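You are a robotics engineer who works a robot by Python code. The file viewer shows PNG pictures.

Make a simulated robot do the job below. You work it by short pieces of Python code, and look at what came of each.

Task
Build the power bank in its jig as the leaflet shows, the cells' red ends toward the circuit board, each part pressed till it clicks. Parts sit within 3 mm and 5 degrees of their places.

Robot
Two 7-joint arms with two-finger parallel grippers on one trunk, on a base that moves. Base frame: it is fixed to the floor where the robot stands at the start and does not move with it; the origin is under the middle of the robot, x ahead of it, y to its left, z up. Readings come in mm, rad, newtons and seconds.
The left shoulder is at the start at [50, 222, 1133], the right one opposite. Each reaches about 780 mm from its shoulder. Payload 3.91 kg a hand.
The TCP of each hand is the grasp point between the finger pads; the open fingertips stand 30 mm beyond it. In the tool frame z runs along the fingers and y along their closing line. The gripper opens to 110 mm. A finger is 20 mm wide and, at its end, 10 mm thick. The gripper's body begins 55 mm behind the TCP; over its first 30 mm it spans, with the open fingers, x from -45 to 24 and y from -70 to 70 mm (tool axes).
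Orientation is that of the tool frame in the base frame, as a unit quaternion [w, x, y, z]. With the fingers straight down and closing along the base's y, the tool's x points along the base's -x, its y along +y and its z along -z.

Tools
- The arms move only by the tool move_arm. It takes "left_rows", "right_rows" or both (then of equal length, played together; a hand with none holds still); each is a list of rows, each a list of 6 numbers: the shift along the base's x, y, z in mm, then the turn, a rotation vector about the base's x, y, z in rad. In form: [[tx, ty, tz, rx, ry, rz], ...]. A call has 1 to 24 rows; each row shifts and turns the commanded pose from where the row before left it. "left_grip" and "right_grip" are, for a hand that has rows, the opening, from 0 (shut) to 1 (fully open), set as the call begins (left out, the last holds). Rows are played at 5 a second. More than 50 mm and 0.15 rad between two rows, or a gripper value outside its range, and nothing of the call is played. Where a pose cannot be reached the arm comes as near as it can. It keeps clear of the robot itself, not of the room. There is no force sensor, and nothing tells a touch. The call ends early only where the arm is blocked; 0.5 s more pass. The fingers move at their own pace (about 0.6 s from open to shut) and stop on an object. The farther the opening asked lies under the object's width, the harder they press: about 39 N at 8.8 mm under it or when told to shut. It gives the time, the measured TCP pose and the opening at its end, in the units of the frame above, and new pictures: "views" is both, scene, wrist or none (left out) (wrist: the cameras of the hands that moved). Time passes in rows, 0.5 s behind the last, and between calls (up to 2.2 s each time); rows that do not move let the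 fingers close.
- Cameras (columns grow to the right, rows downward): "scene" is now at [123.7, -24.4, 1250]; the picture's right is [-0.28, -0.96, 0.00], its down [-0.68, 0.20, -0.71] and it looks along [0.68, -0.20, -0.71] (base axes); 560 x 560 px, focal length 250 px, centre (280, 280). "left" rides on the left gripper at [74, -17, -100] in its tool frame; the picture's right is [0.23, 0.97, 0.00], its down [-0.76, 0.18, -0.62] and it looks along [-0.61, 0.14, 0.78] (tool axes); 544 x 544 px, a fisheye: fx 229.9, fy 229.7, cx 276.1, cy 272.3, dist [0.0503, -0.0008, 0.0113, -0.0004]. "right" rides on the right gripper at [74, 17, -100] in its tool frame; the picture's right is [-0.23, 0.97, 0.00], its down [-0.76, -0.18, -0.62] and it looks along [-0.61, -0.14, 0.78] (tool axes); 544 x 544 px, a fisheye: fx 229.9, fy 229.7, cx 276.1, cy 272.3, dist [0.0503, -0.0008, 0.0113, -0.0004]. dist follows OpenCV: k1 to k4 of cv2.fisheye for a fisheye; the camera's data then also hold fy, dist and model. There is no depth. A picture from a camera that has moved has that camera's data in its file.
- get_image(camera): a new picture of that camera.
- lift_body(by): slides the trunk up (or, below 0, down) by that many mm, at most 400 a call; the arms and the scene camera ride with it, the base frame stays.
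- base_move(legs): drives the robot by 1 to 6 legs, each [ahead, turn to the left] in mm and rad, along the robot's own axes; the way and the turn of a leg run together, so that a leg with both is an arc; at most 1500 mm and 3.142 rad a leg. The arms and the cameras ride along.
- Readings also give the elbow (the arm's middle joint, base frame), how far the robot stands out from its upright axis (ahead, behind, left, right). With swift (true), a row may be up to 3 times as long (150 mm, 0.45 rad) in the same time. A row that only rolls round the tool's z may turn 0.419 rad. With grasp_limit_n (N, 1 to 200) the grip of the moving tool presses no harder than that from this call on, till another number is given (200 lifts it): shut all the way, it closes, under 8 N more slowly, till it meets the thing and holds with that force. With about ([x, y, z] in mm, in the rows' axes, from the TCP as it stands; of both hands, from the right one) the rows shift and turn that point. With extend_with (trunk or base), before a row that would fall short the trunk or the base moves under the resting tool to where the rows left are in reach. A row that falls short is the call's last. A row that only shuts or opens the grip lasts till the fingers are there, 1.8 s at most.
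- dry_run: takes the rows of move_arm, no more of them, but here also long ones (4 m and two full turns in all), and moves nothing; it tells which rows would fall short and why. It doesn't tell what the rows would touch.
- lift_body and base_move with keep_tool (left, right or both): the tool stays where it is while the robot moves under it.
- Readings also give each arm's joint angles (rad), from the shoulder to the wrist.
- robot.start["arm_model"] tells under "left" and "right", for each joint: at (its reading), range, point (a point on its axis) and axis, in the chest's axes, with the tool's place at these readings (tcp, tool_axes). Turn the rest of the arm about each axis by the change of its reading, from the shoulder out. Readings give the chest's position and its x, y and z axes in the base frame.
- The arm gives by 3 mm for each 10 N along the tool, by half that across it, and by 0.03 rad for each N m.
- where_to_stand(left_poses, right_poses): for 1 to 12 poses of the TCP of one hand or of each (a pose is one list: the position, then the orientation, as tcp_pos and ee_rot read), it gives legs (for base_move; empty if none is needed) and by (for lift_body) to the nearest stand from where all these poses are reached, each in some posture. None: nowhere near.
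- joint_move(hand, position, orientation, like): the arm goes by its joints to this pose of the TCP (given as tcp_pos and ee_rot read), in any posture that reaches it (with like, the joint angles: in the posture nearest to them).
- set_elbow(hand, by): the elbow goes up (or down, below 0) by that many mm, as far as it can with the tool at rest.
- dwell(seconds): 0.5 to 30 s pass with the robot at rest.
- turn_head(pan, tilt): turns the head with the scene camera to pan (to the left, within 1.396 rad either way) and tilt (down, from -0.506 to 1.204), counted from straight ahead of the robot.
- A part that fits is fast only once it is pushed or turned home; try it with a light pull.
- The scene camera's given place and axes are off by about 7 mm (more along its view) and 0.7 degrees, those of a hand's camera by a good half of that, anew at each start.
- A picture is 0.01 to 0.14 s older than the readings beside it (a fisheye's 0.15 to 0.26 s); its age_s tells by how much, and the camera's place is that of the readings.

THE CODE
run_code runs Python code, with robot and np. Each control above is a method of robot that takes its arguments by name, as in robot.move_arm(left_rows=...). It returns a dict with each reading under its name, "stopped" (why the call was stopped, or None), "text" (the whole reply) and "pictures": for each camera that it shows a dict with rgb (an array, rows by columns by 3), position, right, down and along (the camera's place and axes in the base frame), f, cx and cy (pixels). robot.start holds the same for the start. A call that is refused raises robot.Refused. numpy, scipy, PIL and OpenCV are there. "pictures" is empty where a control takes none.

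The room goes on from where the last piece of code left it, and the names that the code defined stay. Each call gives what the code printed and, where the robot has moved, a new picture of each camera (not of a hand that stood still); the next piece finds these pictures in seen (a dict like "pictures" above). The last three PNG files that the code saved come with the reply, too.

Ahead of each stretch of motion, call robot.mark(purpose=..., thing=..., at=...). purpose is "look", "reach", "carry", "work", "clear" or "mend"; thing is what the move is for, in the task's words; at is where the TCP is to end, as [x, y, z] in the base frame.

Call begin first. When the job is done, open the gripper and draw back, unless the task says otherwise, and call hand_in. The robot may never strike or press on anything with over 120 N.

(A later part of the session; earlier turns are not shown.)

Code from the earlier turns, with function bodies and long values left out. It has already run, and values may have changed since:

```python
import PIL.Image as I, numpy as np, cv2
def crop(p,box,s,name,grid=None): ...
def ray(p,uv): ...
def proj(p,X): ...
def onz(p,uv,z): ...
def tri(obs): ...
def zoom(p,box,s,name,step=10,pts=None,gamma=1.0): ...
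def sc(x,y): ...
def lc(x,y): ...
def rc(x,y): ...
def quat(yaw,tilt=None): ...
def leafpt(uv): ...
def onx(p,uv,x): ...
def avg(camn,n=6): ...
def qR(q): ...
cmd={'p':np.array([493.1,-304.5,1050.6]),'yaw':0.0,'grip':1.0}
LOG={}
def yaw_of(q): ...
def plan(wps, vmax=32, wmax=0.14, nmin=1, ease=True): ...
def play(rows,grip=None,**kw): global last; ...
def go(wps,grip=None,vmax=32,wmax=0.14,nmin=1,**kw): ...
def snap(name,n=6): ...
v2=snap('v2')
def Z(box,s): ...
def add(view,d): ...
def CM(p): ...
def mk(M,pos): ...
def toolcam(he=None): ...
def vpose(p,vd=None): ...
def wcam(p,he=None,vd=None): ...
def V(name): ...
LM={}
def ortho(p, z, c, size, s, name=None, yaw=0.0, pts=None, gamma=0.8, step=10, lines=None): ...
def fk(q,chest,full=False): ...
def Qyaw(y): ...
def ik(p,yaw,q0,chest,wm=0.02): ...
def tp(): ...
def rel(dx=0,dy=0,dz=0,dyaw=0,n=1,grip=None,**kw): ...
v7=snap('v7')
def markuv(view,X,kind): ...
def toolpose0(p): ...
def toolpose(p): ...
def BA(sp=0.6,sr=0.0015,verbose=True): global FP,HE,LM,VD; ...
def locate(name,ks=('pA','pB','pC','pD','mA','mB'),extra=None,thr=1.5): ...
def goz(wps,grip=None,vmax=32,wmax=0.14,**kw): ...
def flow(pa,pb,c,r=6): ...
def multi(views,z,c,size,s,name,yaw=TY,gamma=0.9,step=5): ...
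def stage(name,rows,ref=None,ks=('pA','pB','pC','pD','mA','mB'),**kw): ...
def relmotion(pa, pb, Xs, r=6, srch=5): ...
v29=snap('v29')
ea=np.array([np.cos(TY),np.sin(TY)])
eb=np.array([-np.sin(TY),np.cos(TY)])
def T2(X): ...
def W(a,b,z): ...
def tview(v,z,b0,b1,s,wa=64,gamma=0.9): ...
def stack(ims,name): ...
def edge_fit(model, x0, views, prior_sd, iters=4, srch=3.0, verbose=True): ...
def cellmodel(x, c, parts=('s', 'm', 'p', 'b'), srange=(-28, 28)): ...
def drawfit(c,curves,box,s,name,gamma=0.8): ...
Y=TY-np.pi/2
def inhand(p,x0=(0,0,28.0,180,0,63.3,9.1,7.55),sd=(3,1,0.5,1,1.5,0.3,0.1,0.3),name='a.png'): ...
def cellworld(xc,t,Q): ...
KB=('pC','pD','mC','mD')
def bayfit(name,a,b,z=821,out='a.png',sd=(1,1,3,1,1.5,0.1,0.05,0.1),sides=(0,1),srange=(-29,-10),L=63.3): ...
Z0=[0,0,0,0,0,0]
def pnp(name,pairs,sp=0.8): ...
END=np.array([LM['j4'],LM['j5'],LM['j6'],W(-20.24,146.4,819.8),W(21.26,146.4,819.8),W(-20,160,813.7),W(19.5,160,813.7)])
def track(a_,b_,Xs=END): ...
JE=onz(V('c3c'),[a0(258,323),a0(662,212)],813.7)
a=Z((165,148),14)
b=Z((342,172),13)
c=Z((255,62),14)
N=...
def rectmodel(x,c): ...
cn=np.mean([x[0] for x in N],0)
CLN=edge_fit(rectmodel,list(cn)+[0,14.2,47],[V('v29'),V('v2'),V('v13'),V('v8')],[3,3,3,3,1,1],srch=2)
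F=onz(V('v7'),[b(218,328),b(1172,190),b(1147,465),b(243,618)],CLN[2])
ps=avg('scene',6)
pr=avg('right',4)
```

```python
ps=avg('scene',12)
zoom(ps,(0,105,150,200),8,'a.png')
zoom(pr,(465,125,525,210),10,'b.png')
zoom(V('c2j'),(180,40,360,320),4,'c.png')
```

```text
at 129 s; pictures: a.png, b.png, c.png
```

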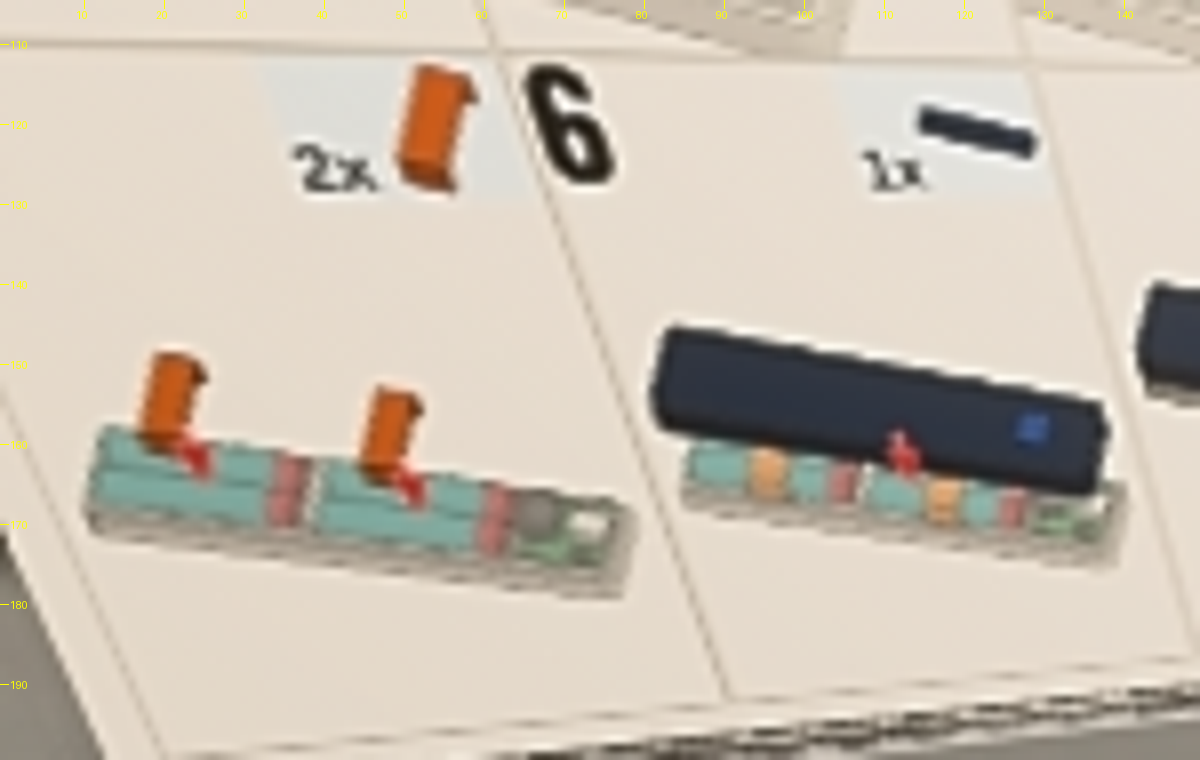

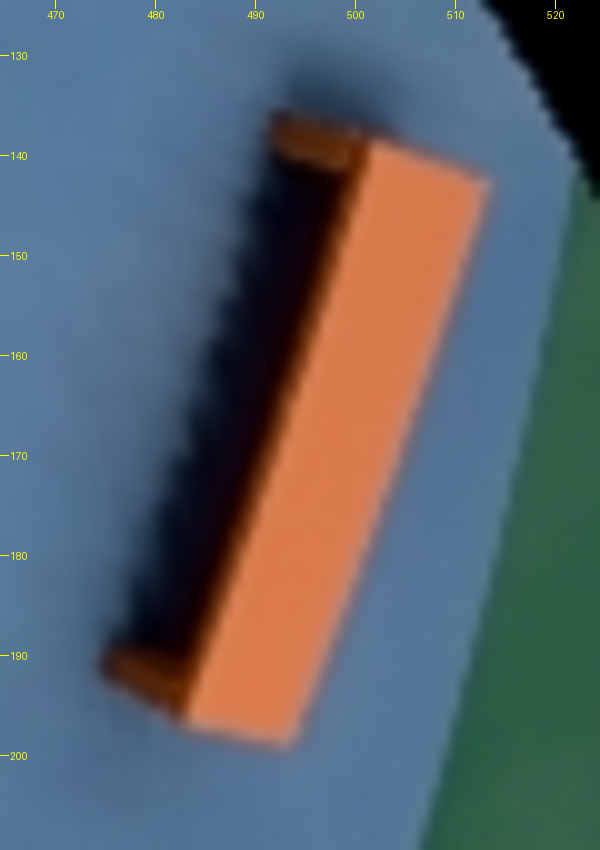

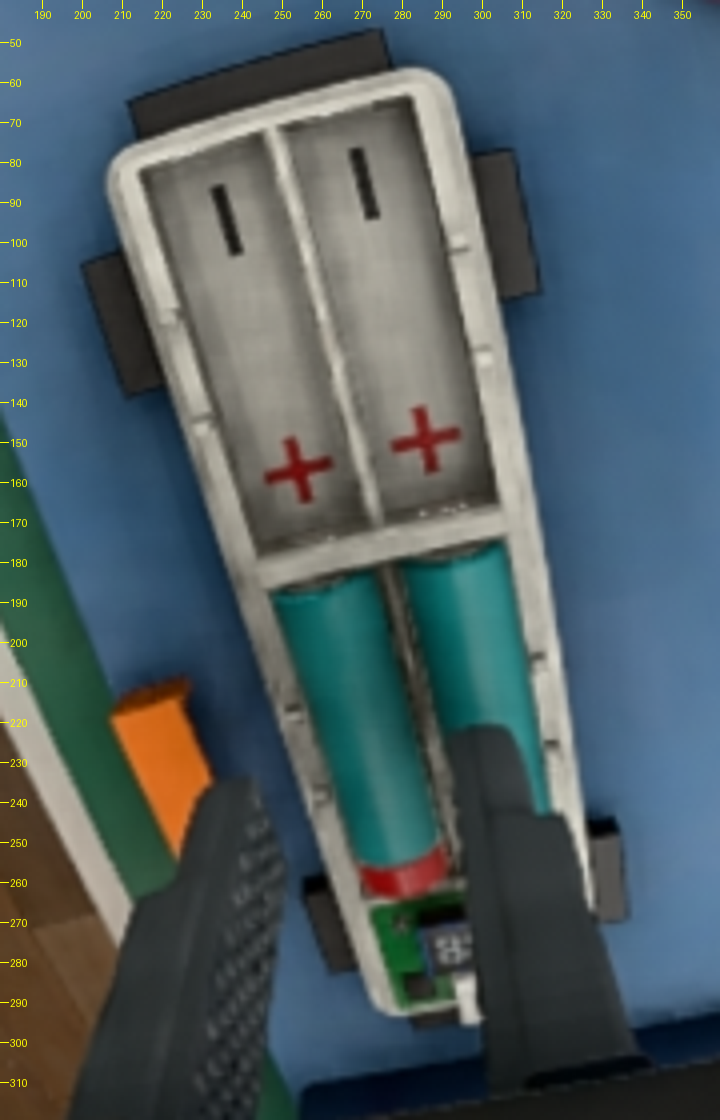

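```python
yc=np.radians(CLN[3]-180)
r1,_=plan([[503,-199.2,878,Y-0.06]],vmax=16)
save=dict(cmd); save['p']=cmd['p'].copy()
cmd['p']=np.array([503,-199.2,878.]); cmd['yaw']=Y-0.06
r2,_=plan([[470,-202.5,880,yc+0.25],[464.6,-203.1,866,yc]])
cmd.update(save)
print(robot.dry_run(right_rows=r1+r2+[[0,0,-24,0,0,0]])['text'][:600])
```

```text
every row is in reach
at 129 s; pictures: scene
```

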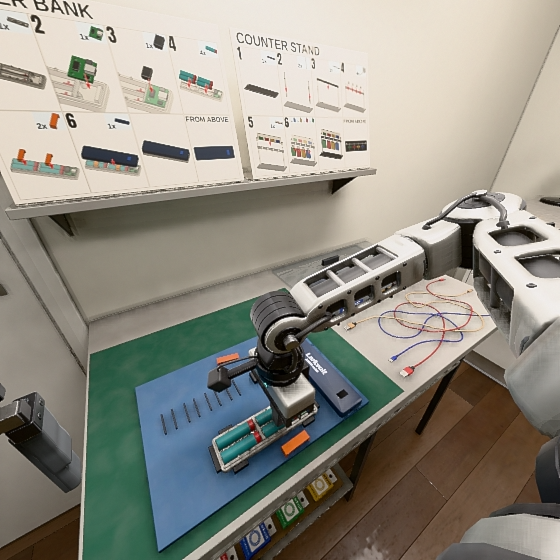

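```python
robot.mark(purpose='reach',thing='first clip',at=[464.8,-203.1,842])
go([[503,-199.2,874,Y-0.06]],vmax=16)
goz([[472,-202.5,877,yc+0.25],[464.8,-203.1,860,yc]],grip=57/110,grasp_limit_n=25)
p=snap('n1'); p['free']=True
zoom(V('n1'),(100,0,460,340),3,'a.png',step=20)
```

```text
t 129.4 cmd [ 503.  -199.2  874. ] -97.22 meas [ 500.2 -199.3  873.9] d [-2.8 -0.1 -0.1] yaw -97.13 zaxis [0.0, 0.0] w 0.3 q [1.705, 0.991, -1.979, 2.29, -1.712, 1.299, -0.145]
t 132.3 cmd [ 464.8 -203.1  860. ] -181.71 meas [ 462.4 -204.3  859.7] d [-2.4 -1.2 -0.3] yaw 178.05 zaxis [0.0, 0.002] w 57.1 q [1.637, 1.066, -1.972, 2.423, -1.812, 1.319, 1.412]
n1 cam in tool [  74.57   18.37 -100.64]
at 132 s; pictures: scene, right, a.png
```

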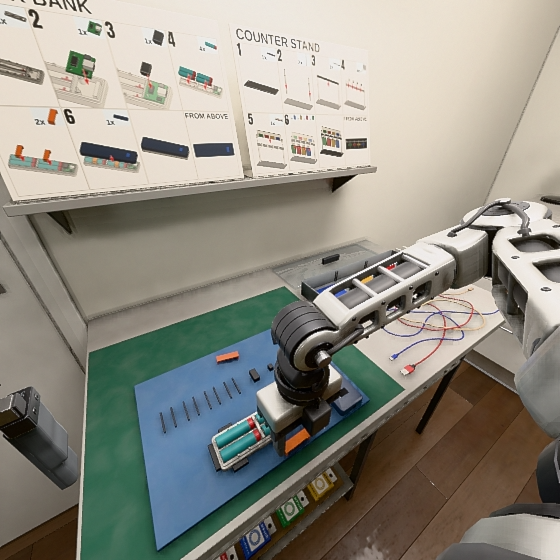

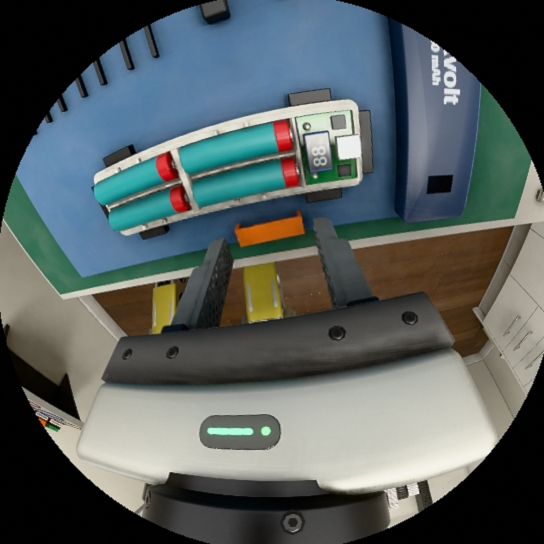

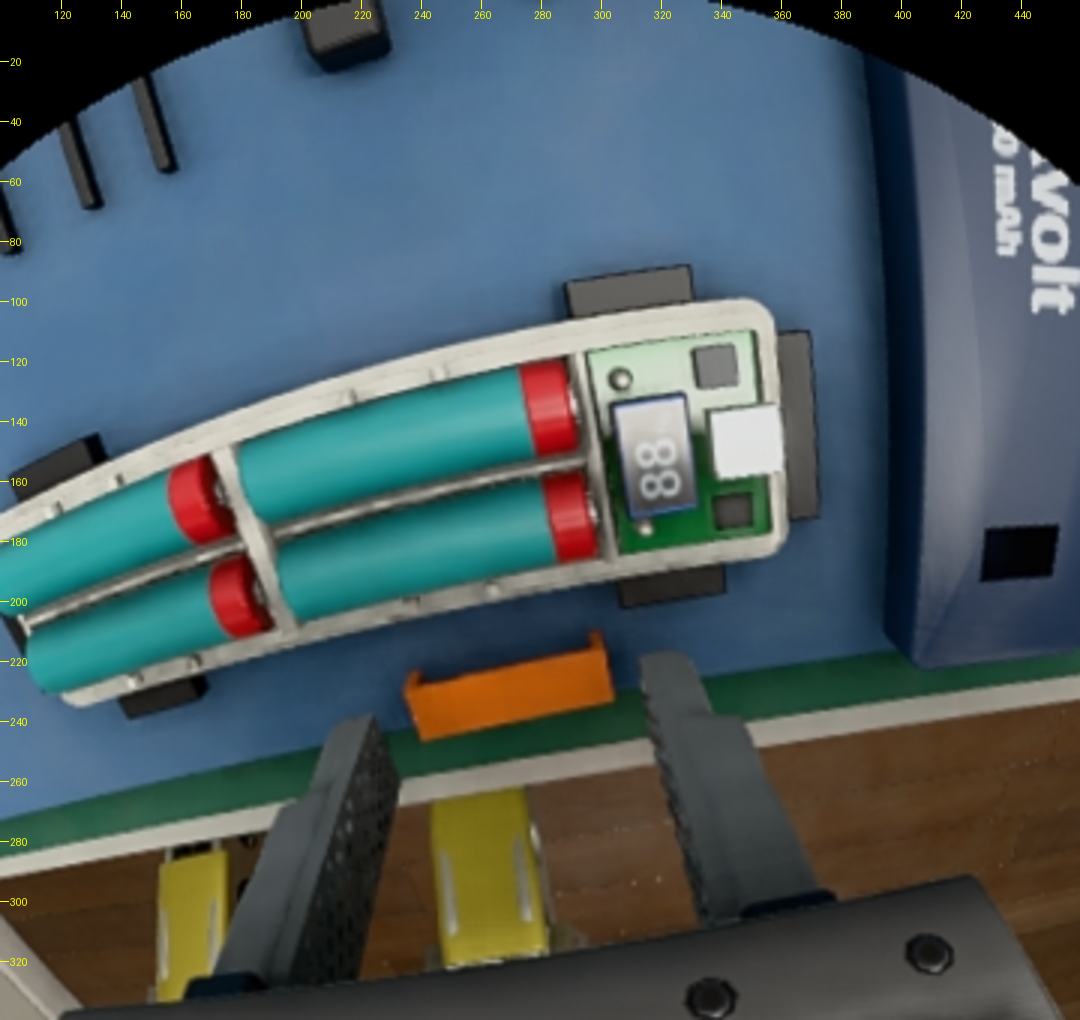

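```python
print(LM)
c=V('n1')
pts=np.array([v for v in LM.values()]) if isinstance(LM,dict) else LM
uv=proj(c,pts); print(dict(zip(LM.keys(),uv.round(1).tolist())))
zoom(c,(275,75,385,215),8,'a.png',pts=uv,gamma=0.7)
zoom(c,(90,130,200,250),8,'b.png',pts=uv,gamma=0.7)
def corners(x):
    y=np.radians(x[3]); u=np.array([np.cos(y),np.sin(y),0]); v=np.array([-np.sin(y),np.cos(y),0]); C=np.array(x[:3])
    return np.array([C+su*x[4]/2*u+sv*x[5]/2*v for su,sv in[(1,1),(1,-1),(-1,-1),(-1,1)]])
cc=corners(CLN); cb=cc.copy(); cb[:,2]=808
zoom(c,(220,195,330,260),9,'c.png',pts=proj(c,np.r_[cc,cb]),gamma=0.8)
```

```text
{'pA': array([ 501.89, -221.17,  810.62]), 'pB': array([ 524.19, -222.64,  810.57]), 'pC': array([ 506.6 , -149.49,  810.62]), 'pD': array([ 528.95, -150.87,  810.63]), 'mA': array([ 504.82, -176.85,  810.63]), 'mB': array([ 527.09, -178.57,  810.59]), 'mC': array([ 509.53, -105.52,  810.63]), 'mD': array([ 531.81, -107.05,  810.63]), 'pegA': array([ 496.93, -240.39,  824.56]), 'pegB': array([ 526.04, -242.34,  824.56]), 'l1': array([ 494.01, -264.68,  819.76]), 'l2': array([ 494.55, -259.83,  819.76]), 'l3': array([ 526.3 , -261.71,  819.86]), 'l4': array([ 526.17, -266.85,  819.85]), 'hA': array([ 663.98, -280.59,  809.62]), 'hB': array([ 672.34, -252.93,  809.57]), 'bA': array([ 657.49, -284.78,  809.65]), 'bB': array([ 669.54, -245.63,  809.54]), 'uA': array([ 680.8 , -277.66,  813.64]), 'uB': array([ 684.22, -264.73,  814.38]), 'uC': array([ 697.03, -268.43,  815.42]), 'uD': array([ 693.33, -281.36,  815.14]), 'k1': array([ 681.99, -286.12,  810.01]), 'k2': array([ 689.31, -258.06,  812.44]), 'sock': array([ 672.21, -267.98,  811.53]), 'j1': array([ 545.1 , -260.54,  813.73]), 'j2': array([ 546.64, -237.56,  813.75]), 'j3': array([ 528.6 , -282.09,  813.75]),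 'inA': array([ 489.16, -267.32,  819.21]), 'inB': array([ 530.5 , -269.96,  819.25]), 'sm': array([ 611.14, -251.59,  817.75]), 'bg': array([ 613.31, -213.91,  817.73]), 'bC': array([ 698.51, -254.59,  810.09]), 'bD': array([ 687.48, -294.2 ,  808.58]), 'j4': array([ 485.92, -102.76,  813.77]), 'j5': array([ 484.47, -126.45,  813.72]), 'j6': array([ 553.93, -131.08,  813.73]), 'dA': array([ 496.47, -160.49,  823.53]), 'n1': array([ 496.81, -116.79,  819.56]), 'n2': array([ 496.18, -135.85,  822.15]), 'n3': array([ 542.16, -120.93,  821.42]), 'n4': array([ 541.1 , -138.51,  821.18])}
{'pA': [279.8, 170.0], 'pB': [272.6, 135.9], 'pC': [178.9, 195.1], 'pD': [167.0, 165.5], 'mA': [214.4, 184.9], 'mB': [204.4, 153.1], 'mC': [131.2, 210.9], 'mD': [118.6, 184.9], 'pegA': [313.8, 175.7], 'pegB': [306.4, 126.3], 'l1': [351.5, 170.3], 'l2': [343.9, 170.9], 'l3': [338.4, 118.8], 'l4': [347.1, 117.5], 'hA': [308.3, -109.9], 'hB': [253.1, -111.7], 'bA': [319.2, -101.0], 'bB': [241.2, -103.7], 'uA': [295.1, -140.9], 'uB': [268.7, -142.3], 'uC': [269.0, -164.7], 'uD': [295.8, -163.6], 'k1': [309.6, -139.4], 'k2': [253.6, -143.6], 'sock': [281.0, -121.0], 'j1': [327.5, 87.5], 'j2': [287.4, 93.3], 'j3': [367.6, 109.5], 'inA': [356.2, 176.6], 'inB': [350.6, 109.3], 'sm': [281.8, -24.2], 'bg': [209.9, -6.0], 'bC': [242.8, -151.2], 'bD': [321.2, -147.3], 'j4': [141.7, 238.8], 'j5': [165.4, 232.0], 'j6': [126.5, 144.7], 'dA': [192.5, 210.2], 'n1': [144.6, 225.8], 'n2': [163.6, 220.4], 'n3': [117.1, 169.1], 'n4': [137.3, 159.8]}
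at 132 s; pictures: a.png, b.png, c.png
```

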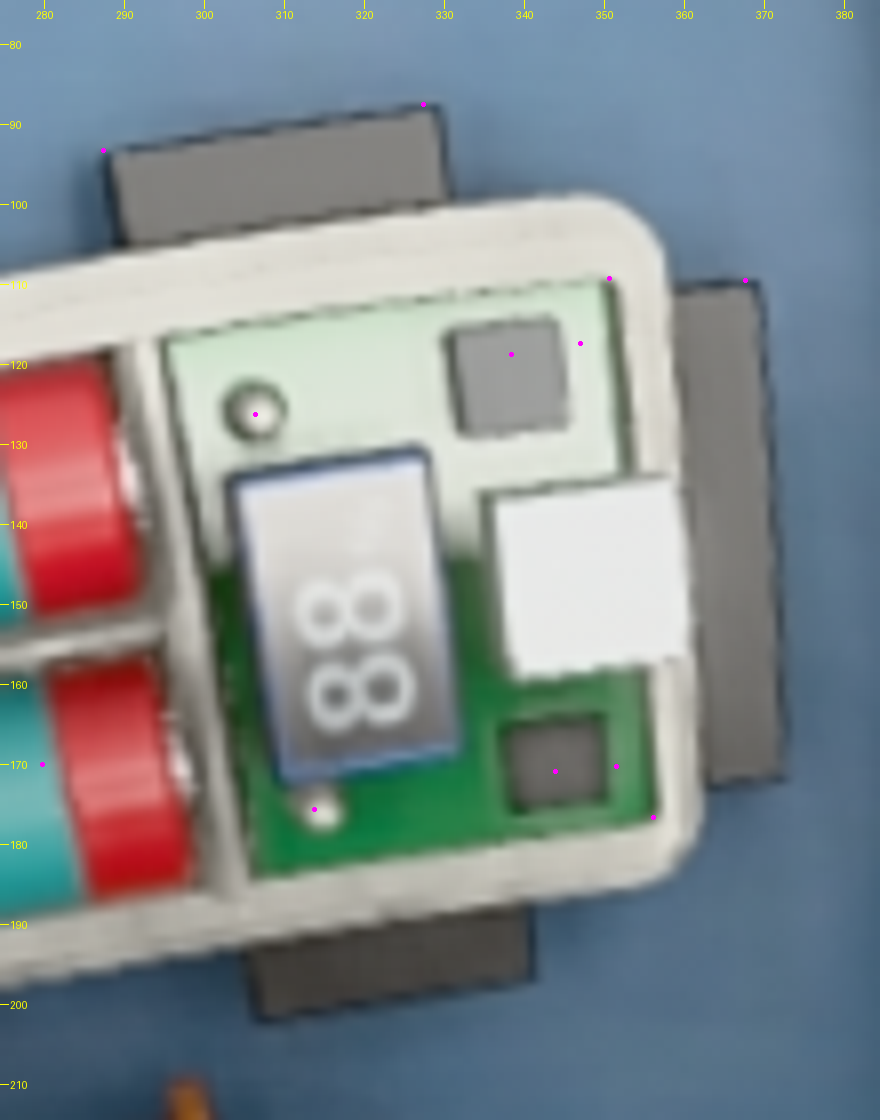

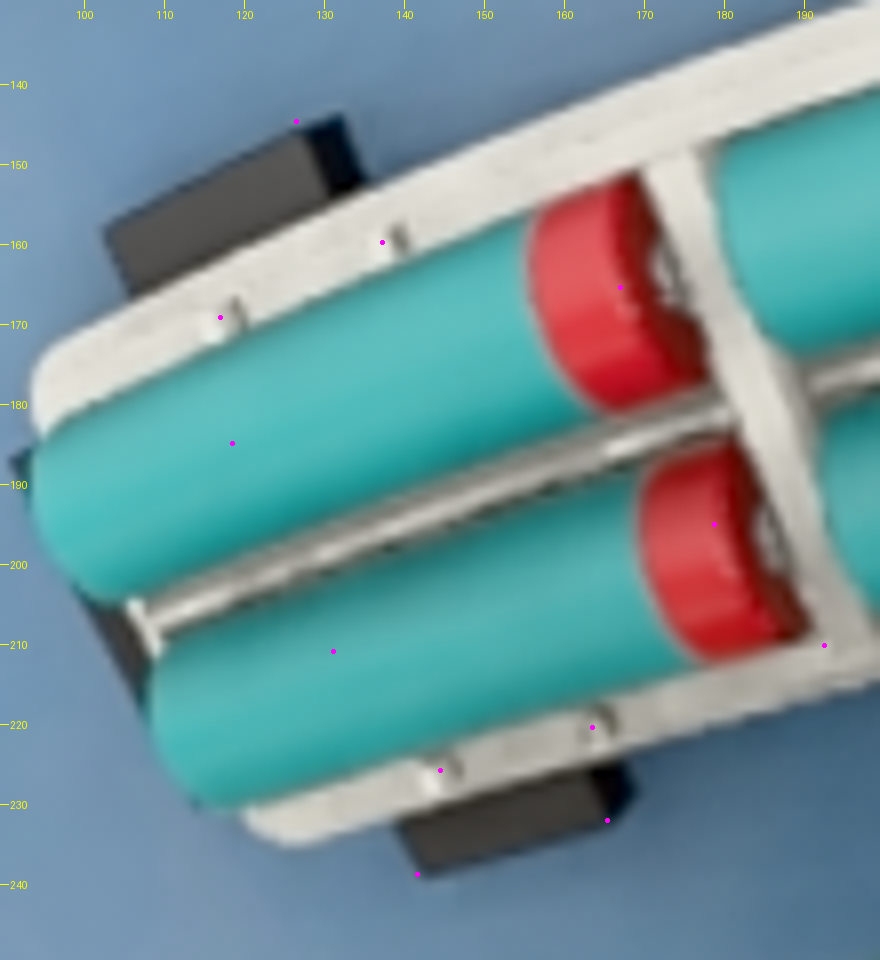

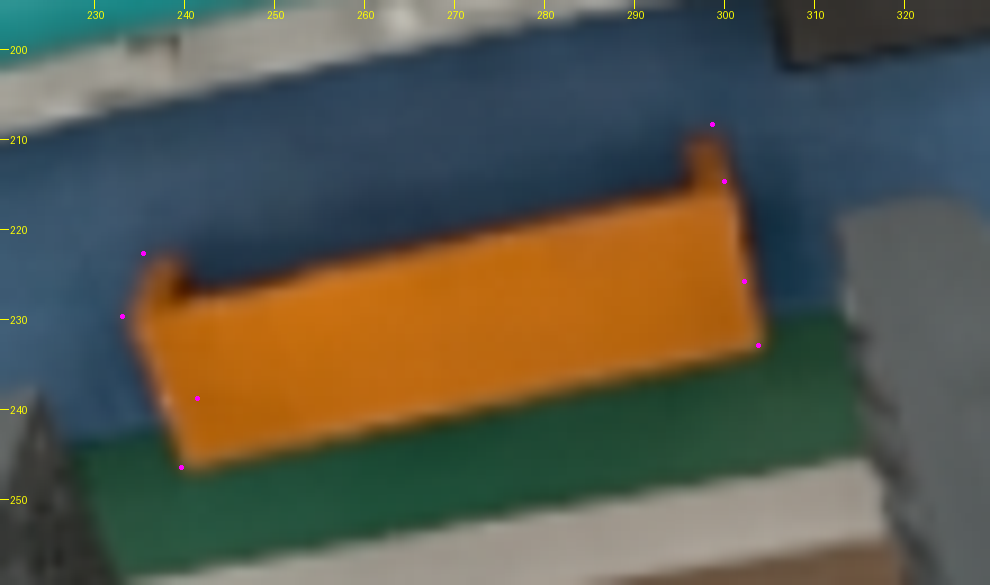

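```python
za=Z((275,75),8); zb=Z((90,130),8)
t,Q=pnp('n1',[(LM['j1'],za(440,104)),(LM['j2'],za(106,152)),(LM['j3'],za(760,281)),(LM['j4'],zb(424,880)),(LM['j5'],zb(611,822)),(LM['j6'],zb(300,125)),(LM['pegA'],za(322,812)),(LM['pegB'],za(259,416))])
c=V('n1')
x=edge_fit(rectmodel,CLN,[c],[2,2,0.3,3,1,1])
x=edge_fit(rectmodel,CLN,[c,V('c2j'),V('k1')],[2,2,1,3,1,1])
print('near jig corner',onz(c,np.array([za(254,1022),za(537,982)]),813.7))
zoom(c,(375,0,500,240),5,'a.png',gamma=0.6)
```

```text
n1 tool [ 464.01 -203.93  859.19] tray [-50.11  34.22 859.19] -cmd [-0.79 -0.83 -0.81] yaw 178.05 res [[-1.1, 0.1], [0.6, -0.1], [-0.8, 0.1], [-0.3, -0.3], [0.1, 0.2], [-0.1, -0.2], [0.1, 0.0], [0.5, 0.0]]
  fit [ 464.91 -203.05  818.95   -1.92   14.51   47.2 ] n 48 med|r| 0.07
  fit [ 465.02 -203.12  819.28   -1.91   14.39   47.03] n 127 med|r| 0.16
near jig corner [[ 477.2  -232.3   813.7 ]
 [ 475.24 -256.51  813.7 ]]
at 132 s; pictures: a.png
```

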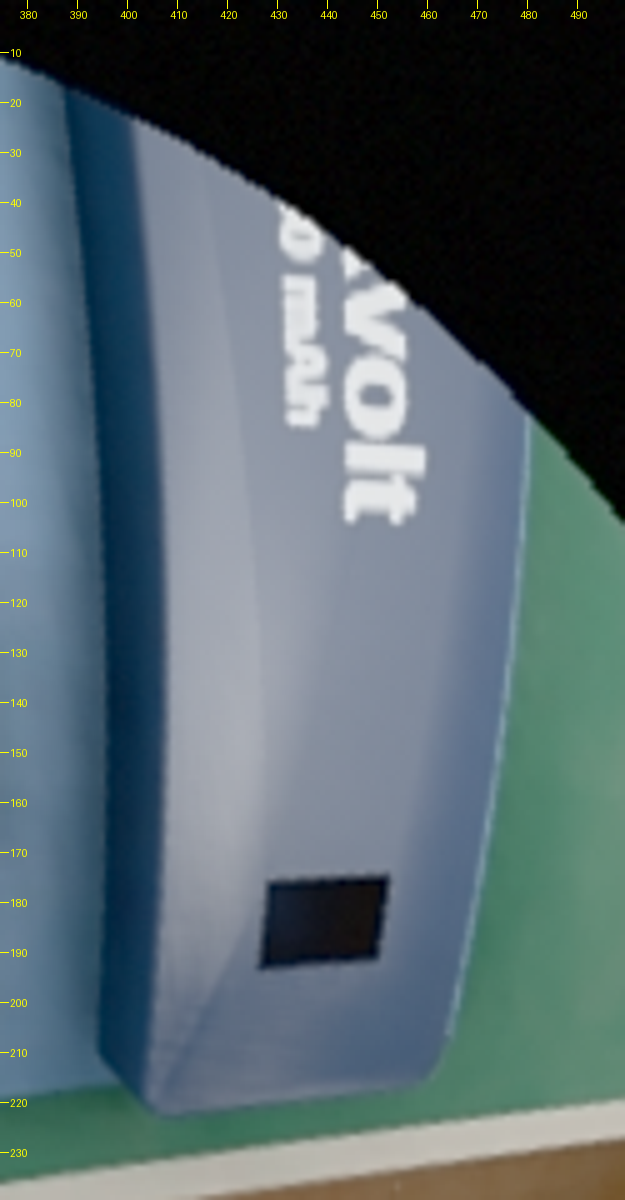

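```python
goz([[465.5,-202.3,842.7,yc]],vmax=9)
p=snap('n2'); p['free']=True
zoom(V('n2'),(190,170,370,290),6,'a.png',gamma=0.7)
t,Q=toolpose(p); print(t)
```

```text
t 133.3 cmd [ 465.5 -202.3  842.7] -181.71 meas [ 463.6 -203.3  841.3] d [-1.9 -1.  -1.4] yaw 178.17 zaxis [0.0, 0.002] w 57.1 q [1.59, 1.047, -1.991, 2.396, -1.869, 1.292, 1.421]
n2 cam in tool [  74.61   17.82 -102.64]
[ 464.77 -203.3   842.27]
at 133 s; pictures: scene, right, a.png
```

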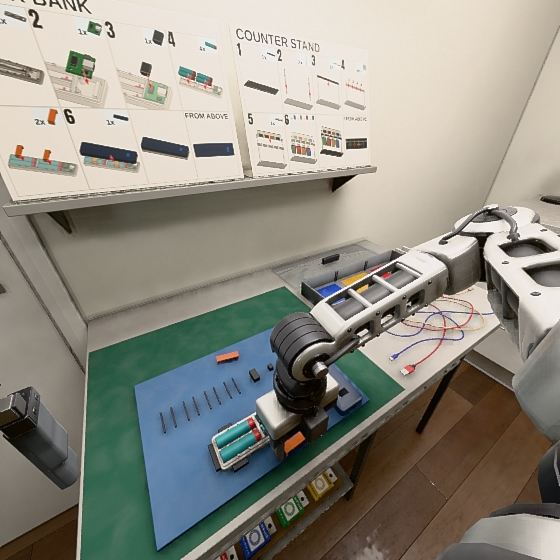

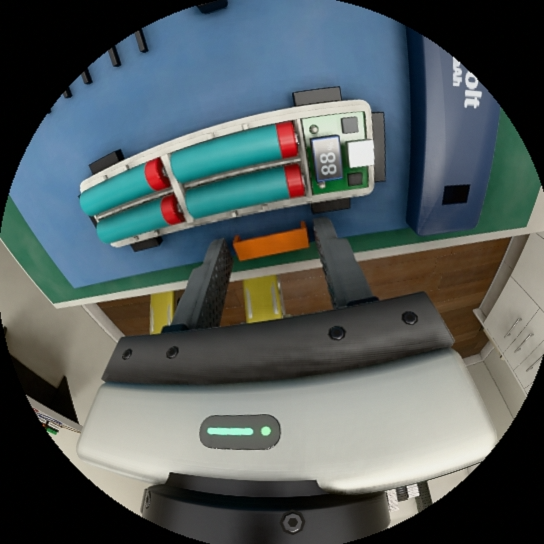

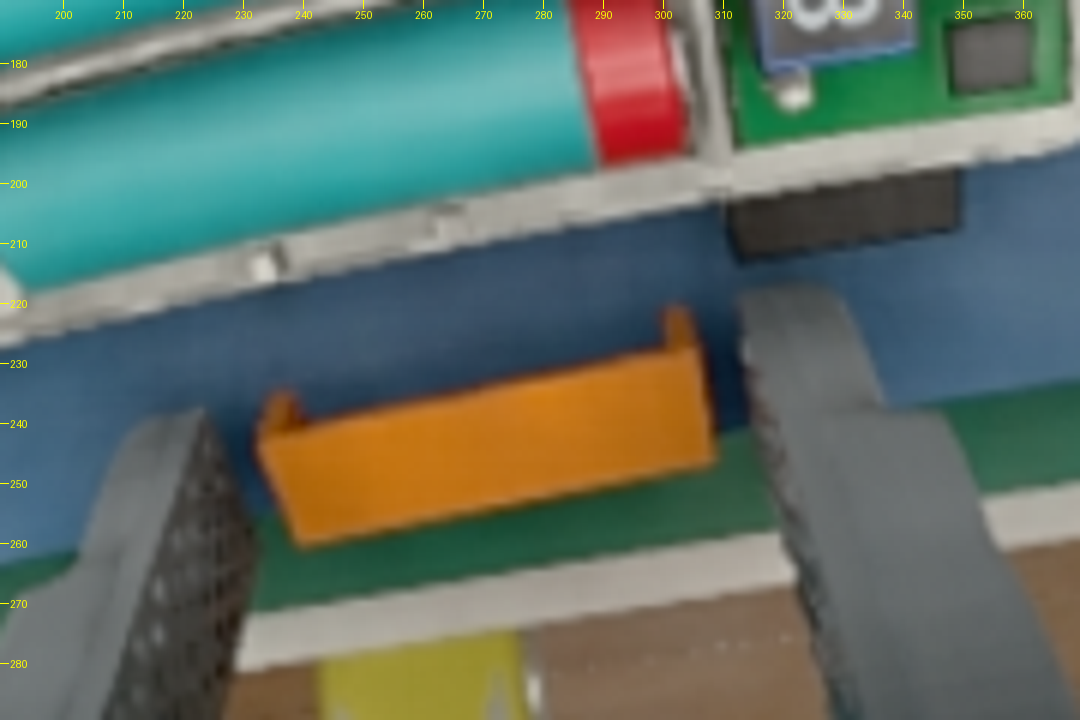

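```python
def tcam(name):
    c=dict(toolcam()); c['rgb']=LOG[name]['rgb']; return c
def clip_in_tool(name,x0=(0,0,23.2,0,14.35,47.1),sd=(3,3,2,4,0.15,0.15)):
    return edge_fit(rectmodel,x0,[tcam(name)],sd)
print(clip_in_tool('n2'))
Xs=np.array([LM[k] for k in ['j1','j2','j3','j5','j6','pegA','pegB','inA','inB']])
c=V('n2'); uv=proj(c,np.array([LM[k] for k in ['j1','j2','j3','j4','j5','j6','pegA','pegB']]))
zoom(c,(280,75,400,225),7,'a.png',pts=uv,gamma=0.7)
zoom(c,(75,135,185,260),8,'b.png',pts=uv,gamma=0.7)
```

```text
fit [ 0.23  0.33 23.32  0.05 14.52 47.08] n 48 med|r| 0.1
[ 0.23  0.33 23.32  0.05 14.52 47.08]
at 133 s; pictures: a.png, b.png
```

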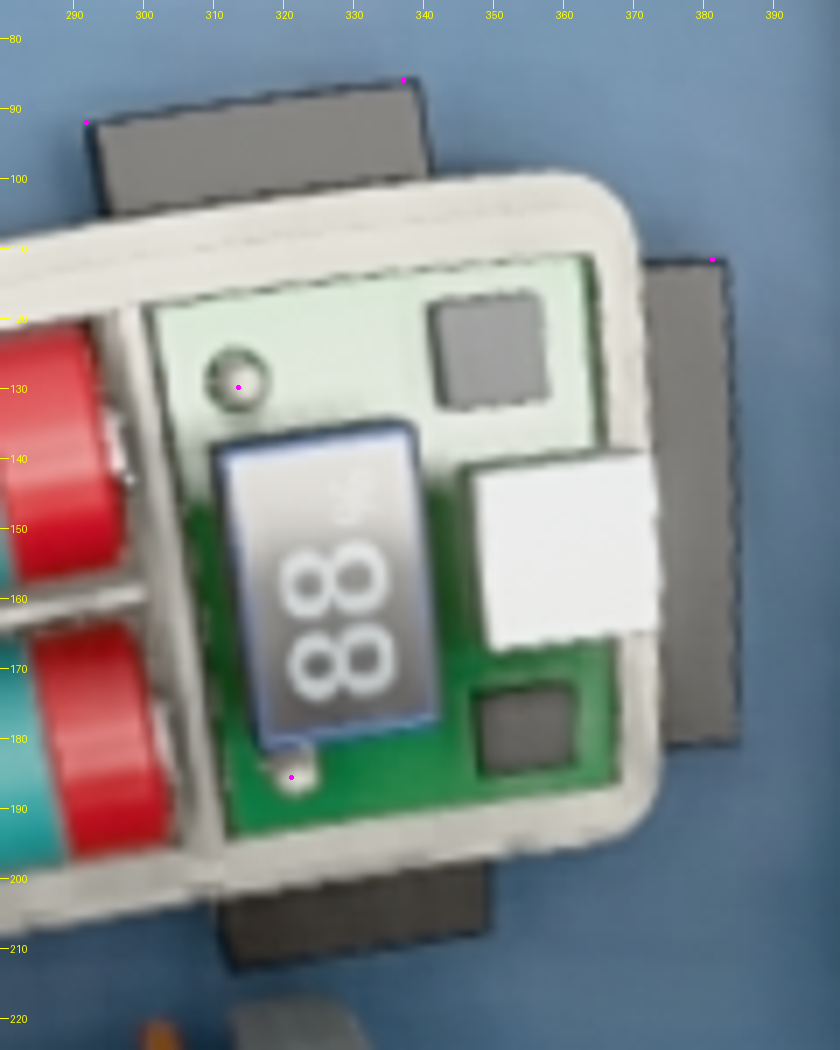

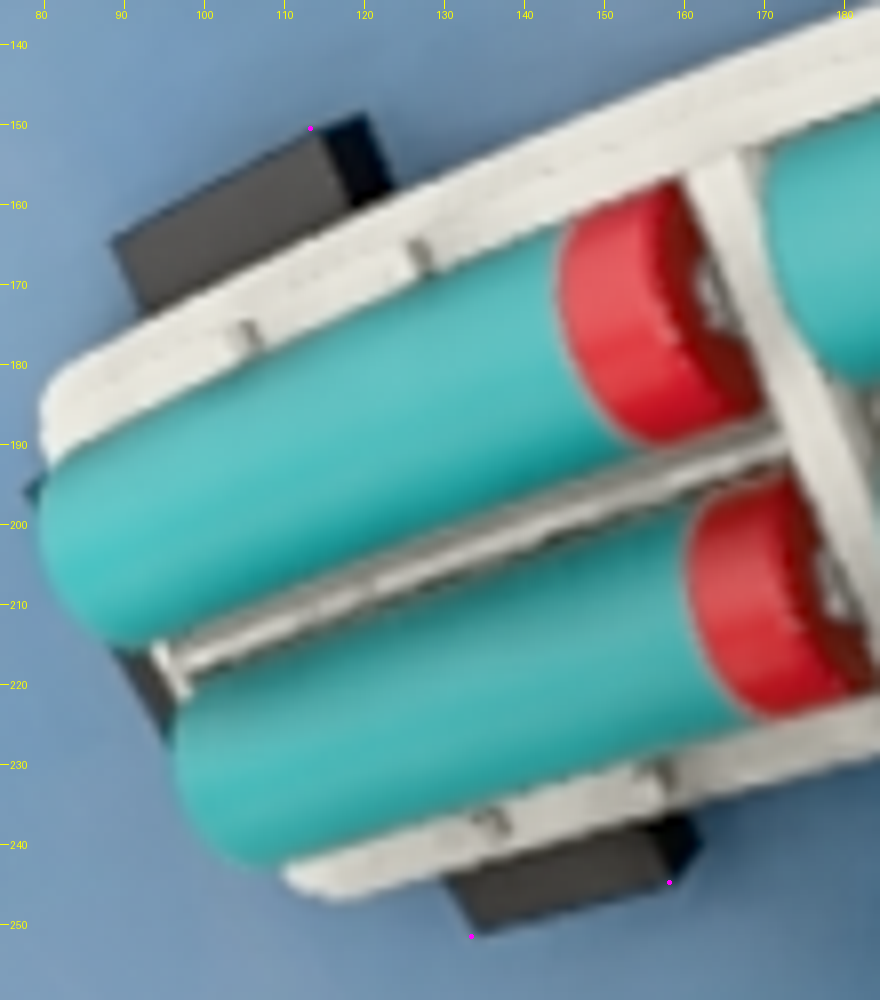

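```python
za=Z((280,75),7); zb=Z((75,135),8)
t,Q=pnp('n2',[(LM['j1'],za(419,78)),(LM['j2'],za(90,122)),(LM['j3'],za(727,259)),(LM['j4'],zb(476,936)),(LM['j5'],zb(674,880)),(LM['j6'],zb(315,130)),(LM['pegA'],za(297,777)),(LM['pegB'],za(243,386))])
play([Z0],grip=0.0,grasp_limit_n=28)
p=snap('n3'); print(clip_in_tool('n3'))
zoom(V('n3'),(190,170,370,290),6,'a.png',gamma=0.7)
```

```text
n2 tool [ 464.82 -202.84  842.13] tray [-49.37  35.36 842.13] -cmd [-0.68 -0.54 -0.57] yaw 178.1 res [[-1.3, 0.2], [0.4, -0.2], [-1.1, 0.0], [-0.1, -0.0], [-0.1, 0.3], [-0.0, -0.4], [0.1, 0.0], [0.4, 0.1]]
t 134.5 cmd [ 465.5 -202.3  842.7] -181.71 meas [ 463.4 -203.   841.1] d [-2.1 -0.7 -1.6] yaw 178.17 zaxis [0.0, 0.002] w 46.6 q [1.588, 1.047, -1.991, 2.398, -1.871, 1.29, 1.422]
n3 cam in tool [  74.61   17.82 -102.64]
  fit [-0.52 -0.07 22.39  1.04 14.8  47.09] n 48 med|r| 0.09
[-0.52 -0.07 22.39  1.04 14.8  47.09]
at 135 s; pictures: scene, right, a.png
```

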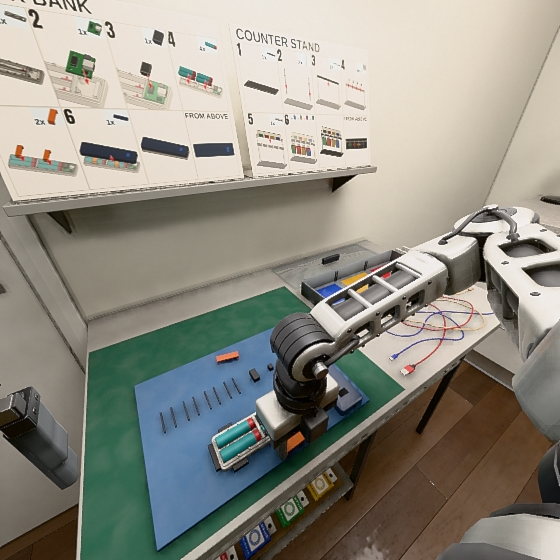

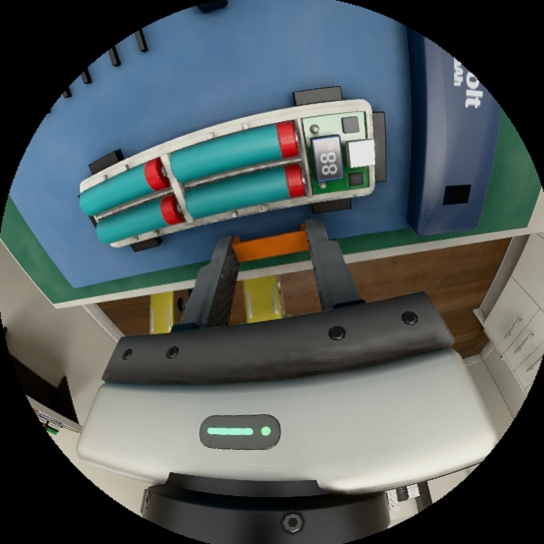

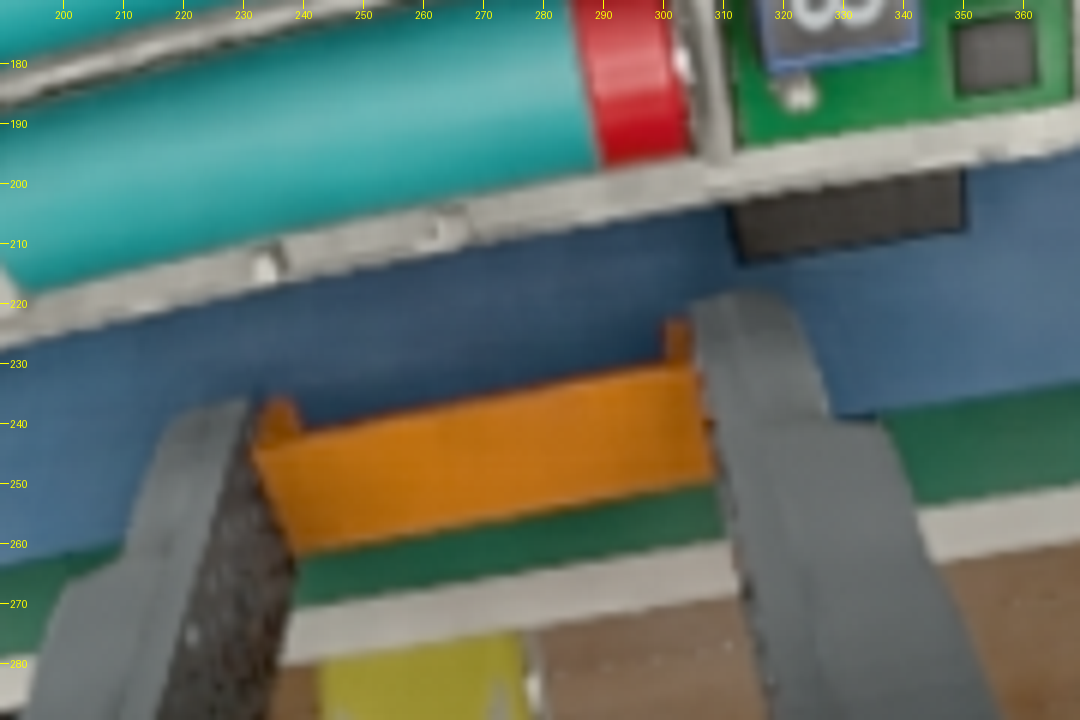

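```python
S1=W(0,41.5,0); print(S1)
robot.mark(purpose='carry',thing='first clip',at=[float(S1[0]),float(S1[1]),854])
goz([[466,-202.3,870,yc+0.04],[490,-201.5,878,yc+0.6],[S1[0]+1.0,S1[1]-0.5,873,Y-0.12],[S1[0]+1.0,S1[1]-0.5,865,Y]],vmax=24)
p=snap('n4'); p['free']=True; print(clip_in_tool('n4'))
c=V('n4'); nb=np.array([W(a,b,821.5) for a in(-22.5,22.5) for b in(32.5,50.5,104.4,122.4)])
uv=proj(c,np.r_[np.array([LM[k] for k in ['j1','j2','j3','j4','j5','j6']]),JE,nb])
zoom(c,(190,160,370,310),6,'a.png',pts=uv,gamma=0.7)
zoom(c,(170,30,350,180),6,'b.png',pts=uv,gamma=0.7)
```

```text
[ 514.48 -199.97    0.  ]
t 137.6 cmd [ 515.48 -200.47  865.  ] -93.78 meas [ 512.8 -199.9  865.3] d [-2.68  0.57  0.3 ] yaw -93.73 zaxis [-0.0013, 0.0043] w 46.6 q [1.677, 0.972, -1.99, 2.229, -1.726, 1.271, -0.239]
n4 cam in tool [ 71.09  18.59 -99.93]
  fit [-0.79 -0.3  23.21  0.64 14.71 47.08] n 48 med|r| 0.13
[-0.79 -0.3  23.21  0.64 14.71 47.08]
at 138 s; pictures: scene, right, a.png, b.png
```

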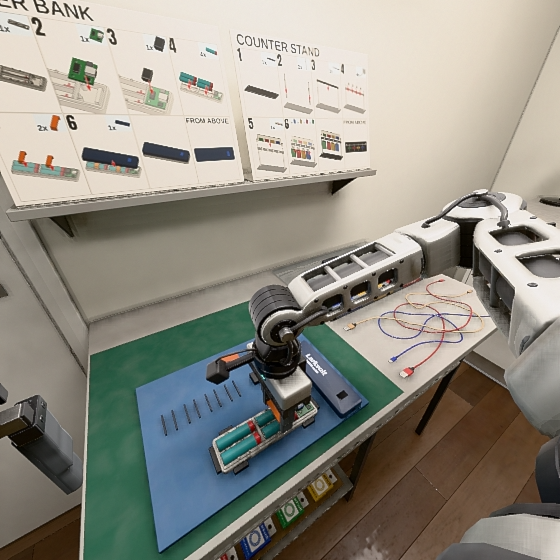

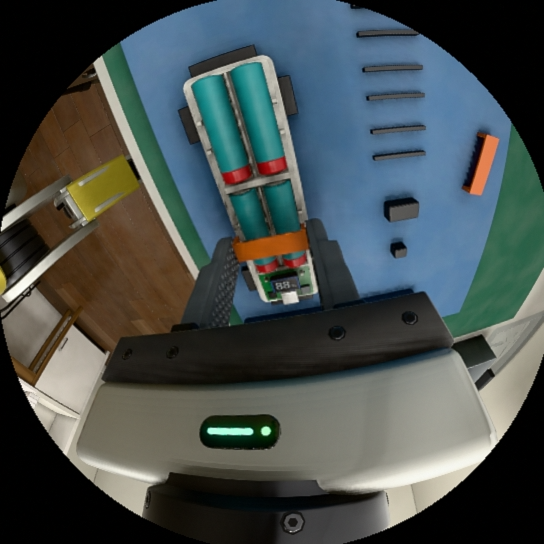

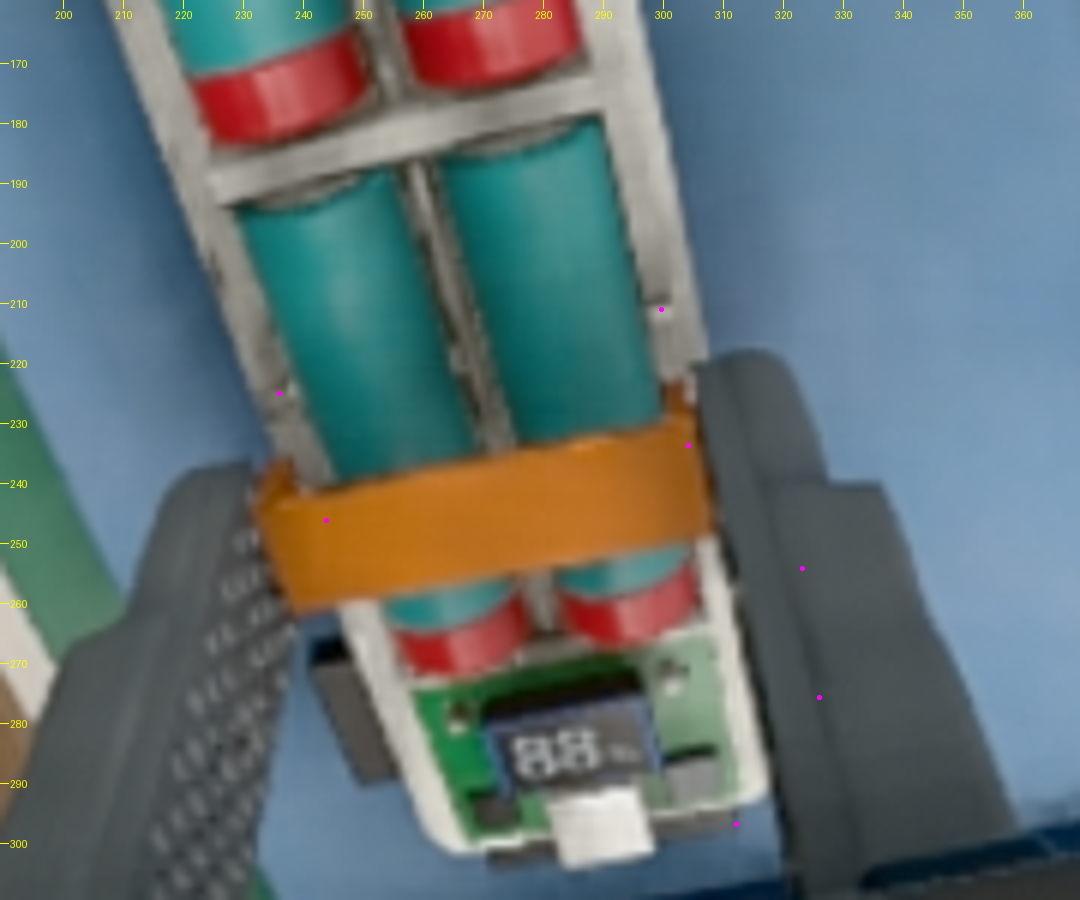

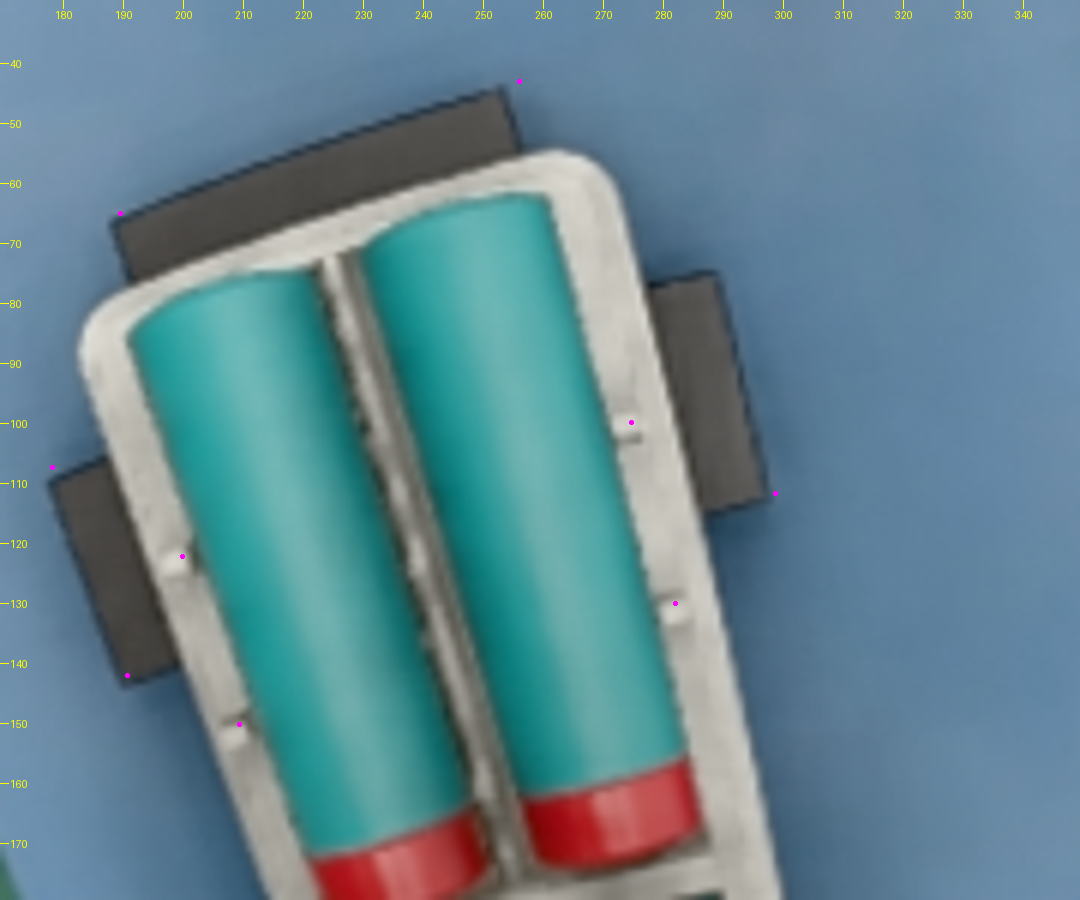

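```python
za=Z((190,160),6); zb=Z((170,30),6)
t,Q=pnp('n4',[(JE[0],zb(111,220)),(JE[1],zb(503,87)),(LM['j4'],zb(48,481)),(LM['j5'],zb(124,688)),(LM['j6'],zb(771,499)),(LM['j3'],za(738,828)),(LM['pegA'],za(460,720)),(LM['pegB'],za(673,677))])
c=V('n4')
for nm,uv in [('far nubs',[zb(175,563),zb(233,735),zb(626,424),zb(675,612)]),('near',[za(279,398),za(659,313)])]:
    print(nm,[T2(X).tolist() for X in onz(c,np.array(uv),821.5)])
for x in [clip_in_tool('n4'),clip_in_tool('n4',sd=(3,3,0.01,4,0.15,0.15),x0=(0,0,23.2,0,14.35,47.1))]:
    print('clip top centre',T2(t+Q@x[:3]),'bottom',T2(t+Q@(x[:3]+[0,0,10.9])))
cc=corners(np.r_[x[:3],x[3:]]); cb=cc+[0,0,10.9]
zoom(tcam('n4'),(220,200,320,275),11,'a.png',pts=proj(toolcam(),np.r_[cc,cb]),gamma=0.7)
```

```text
n4 tool [ 514.6  -200.2   864.76] tray [  0.13  41.28 864.76] -cmd [-0.89  0.27 -0.24] yaw -94.17 res [[0.2, 0.7], [1.0, 0.1], [-0.1, -0.4], [0.1, -0.5], [-0.4, -0.3], [0.4, -0.4], [-0.6, 0.8], [-0.3, 1.1]]
far nubs [[-22.57, 122.78, 821.5], [-22.86, 104.28, 821.5], [22.74, 122.81, 821.5], [22.92, 103.97, 821.5]]
near [[-22.54, 50.76, 821.5], [22.36, 50.51, 821.5]]
  fit [-0.79 -0.3  23.21  0.64 14.71 47.08] n 48 med|r| 0.13
  fit [-0.78 -0.3  23.2   0.64 14.71 47.08] n 48 med|r| 0.13
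clip top centre [ -0.19  40.53 841.55] bottom [ -0.19  40.55 830.65]
clip top centre [ -0.18  40.54 841.56] bottom [ -0.19  40.56 830.66]
at 138 s; pictures: a.png
```

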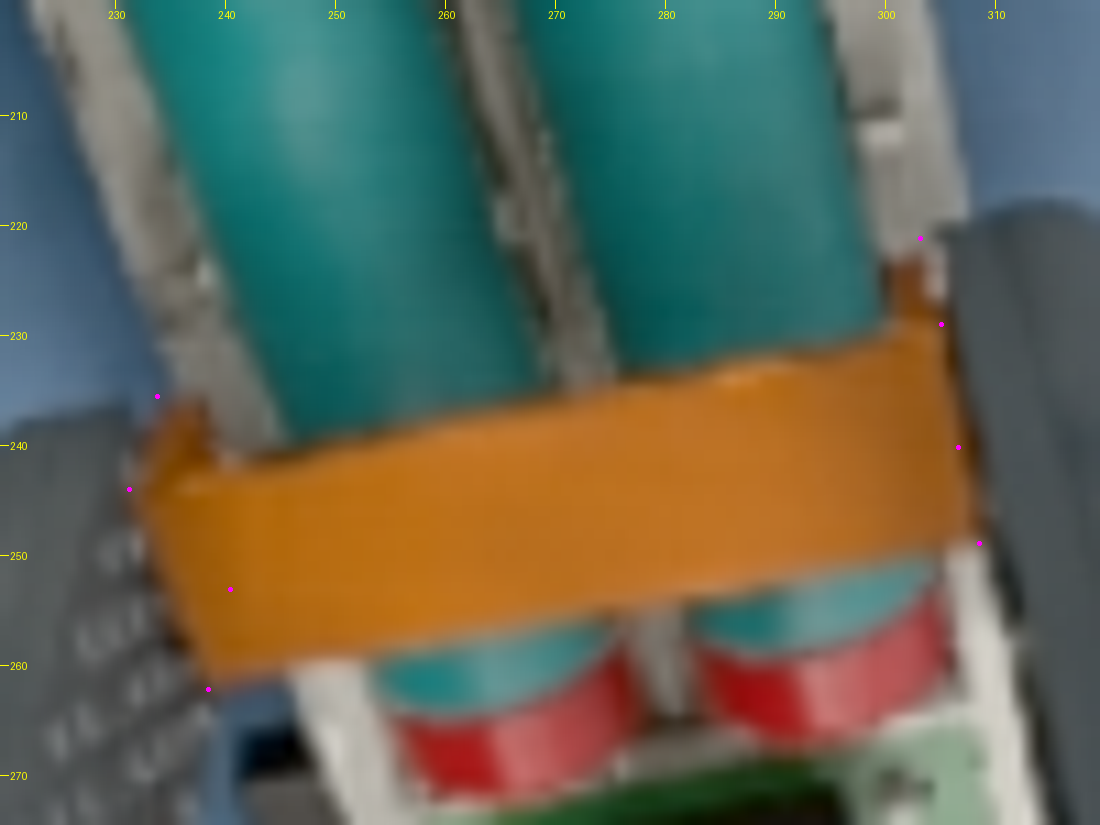

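```python
d=0.15*ea+1.0*eb
rel(d[0],d[1],-8.0,np.radians(0.7),n=2); 
p=snap('n5'); p['free']=True
t,Q=track('n4','n5',END) if False else toolpose(p)
c=V('n5'); uv=proj(c,np.r_[np.array([LM[k] for k in ['j1','j2','j3','j4','j5','j6','pegA','pegB']]),JE,nb])
zoom(c,(210,190,330,310),9,'a.png',pts=uv,gamma=0.7)
zoom(c,(160,25,340,175),6,'b.png',pts=uv,gamma=0.7)
```

```text
t 138.4 cmd [ 515.7  -199.48  857.  ] -93.08 meas [ 512.6 -199.2  856.7] d [-3.1   0.28 -0.3 ] yaw -93.24 zaxis [-0.0027, 0.0029] w 46.6 q [1.658, 0.962, -1.997, 2.224, -1.749, 1.257, -0.237]
n5 cam in tool [  72.84   18.13 -101.45]
at 138 s; pictures: scene, right, a.png, b.png
```

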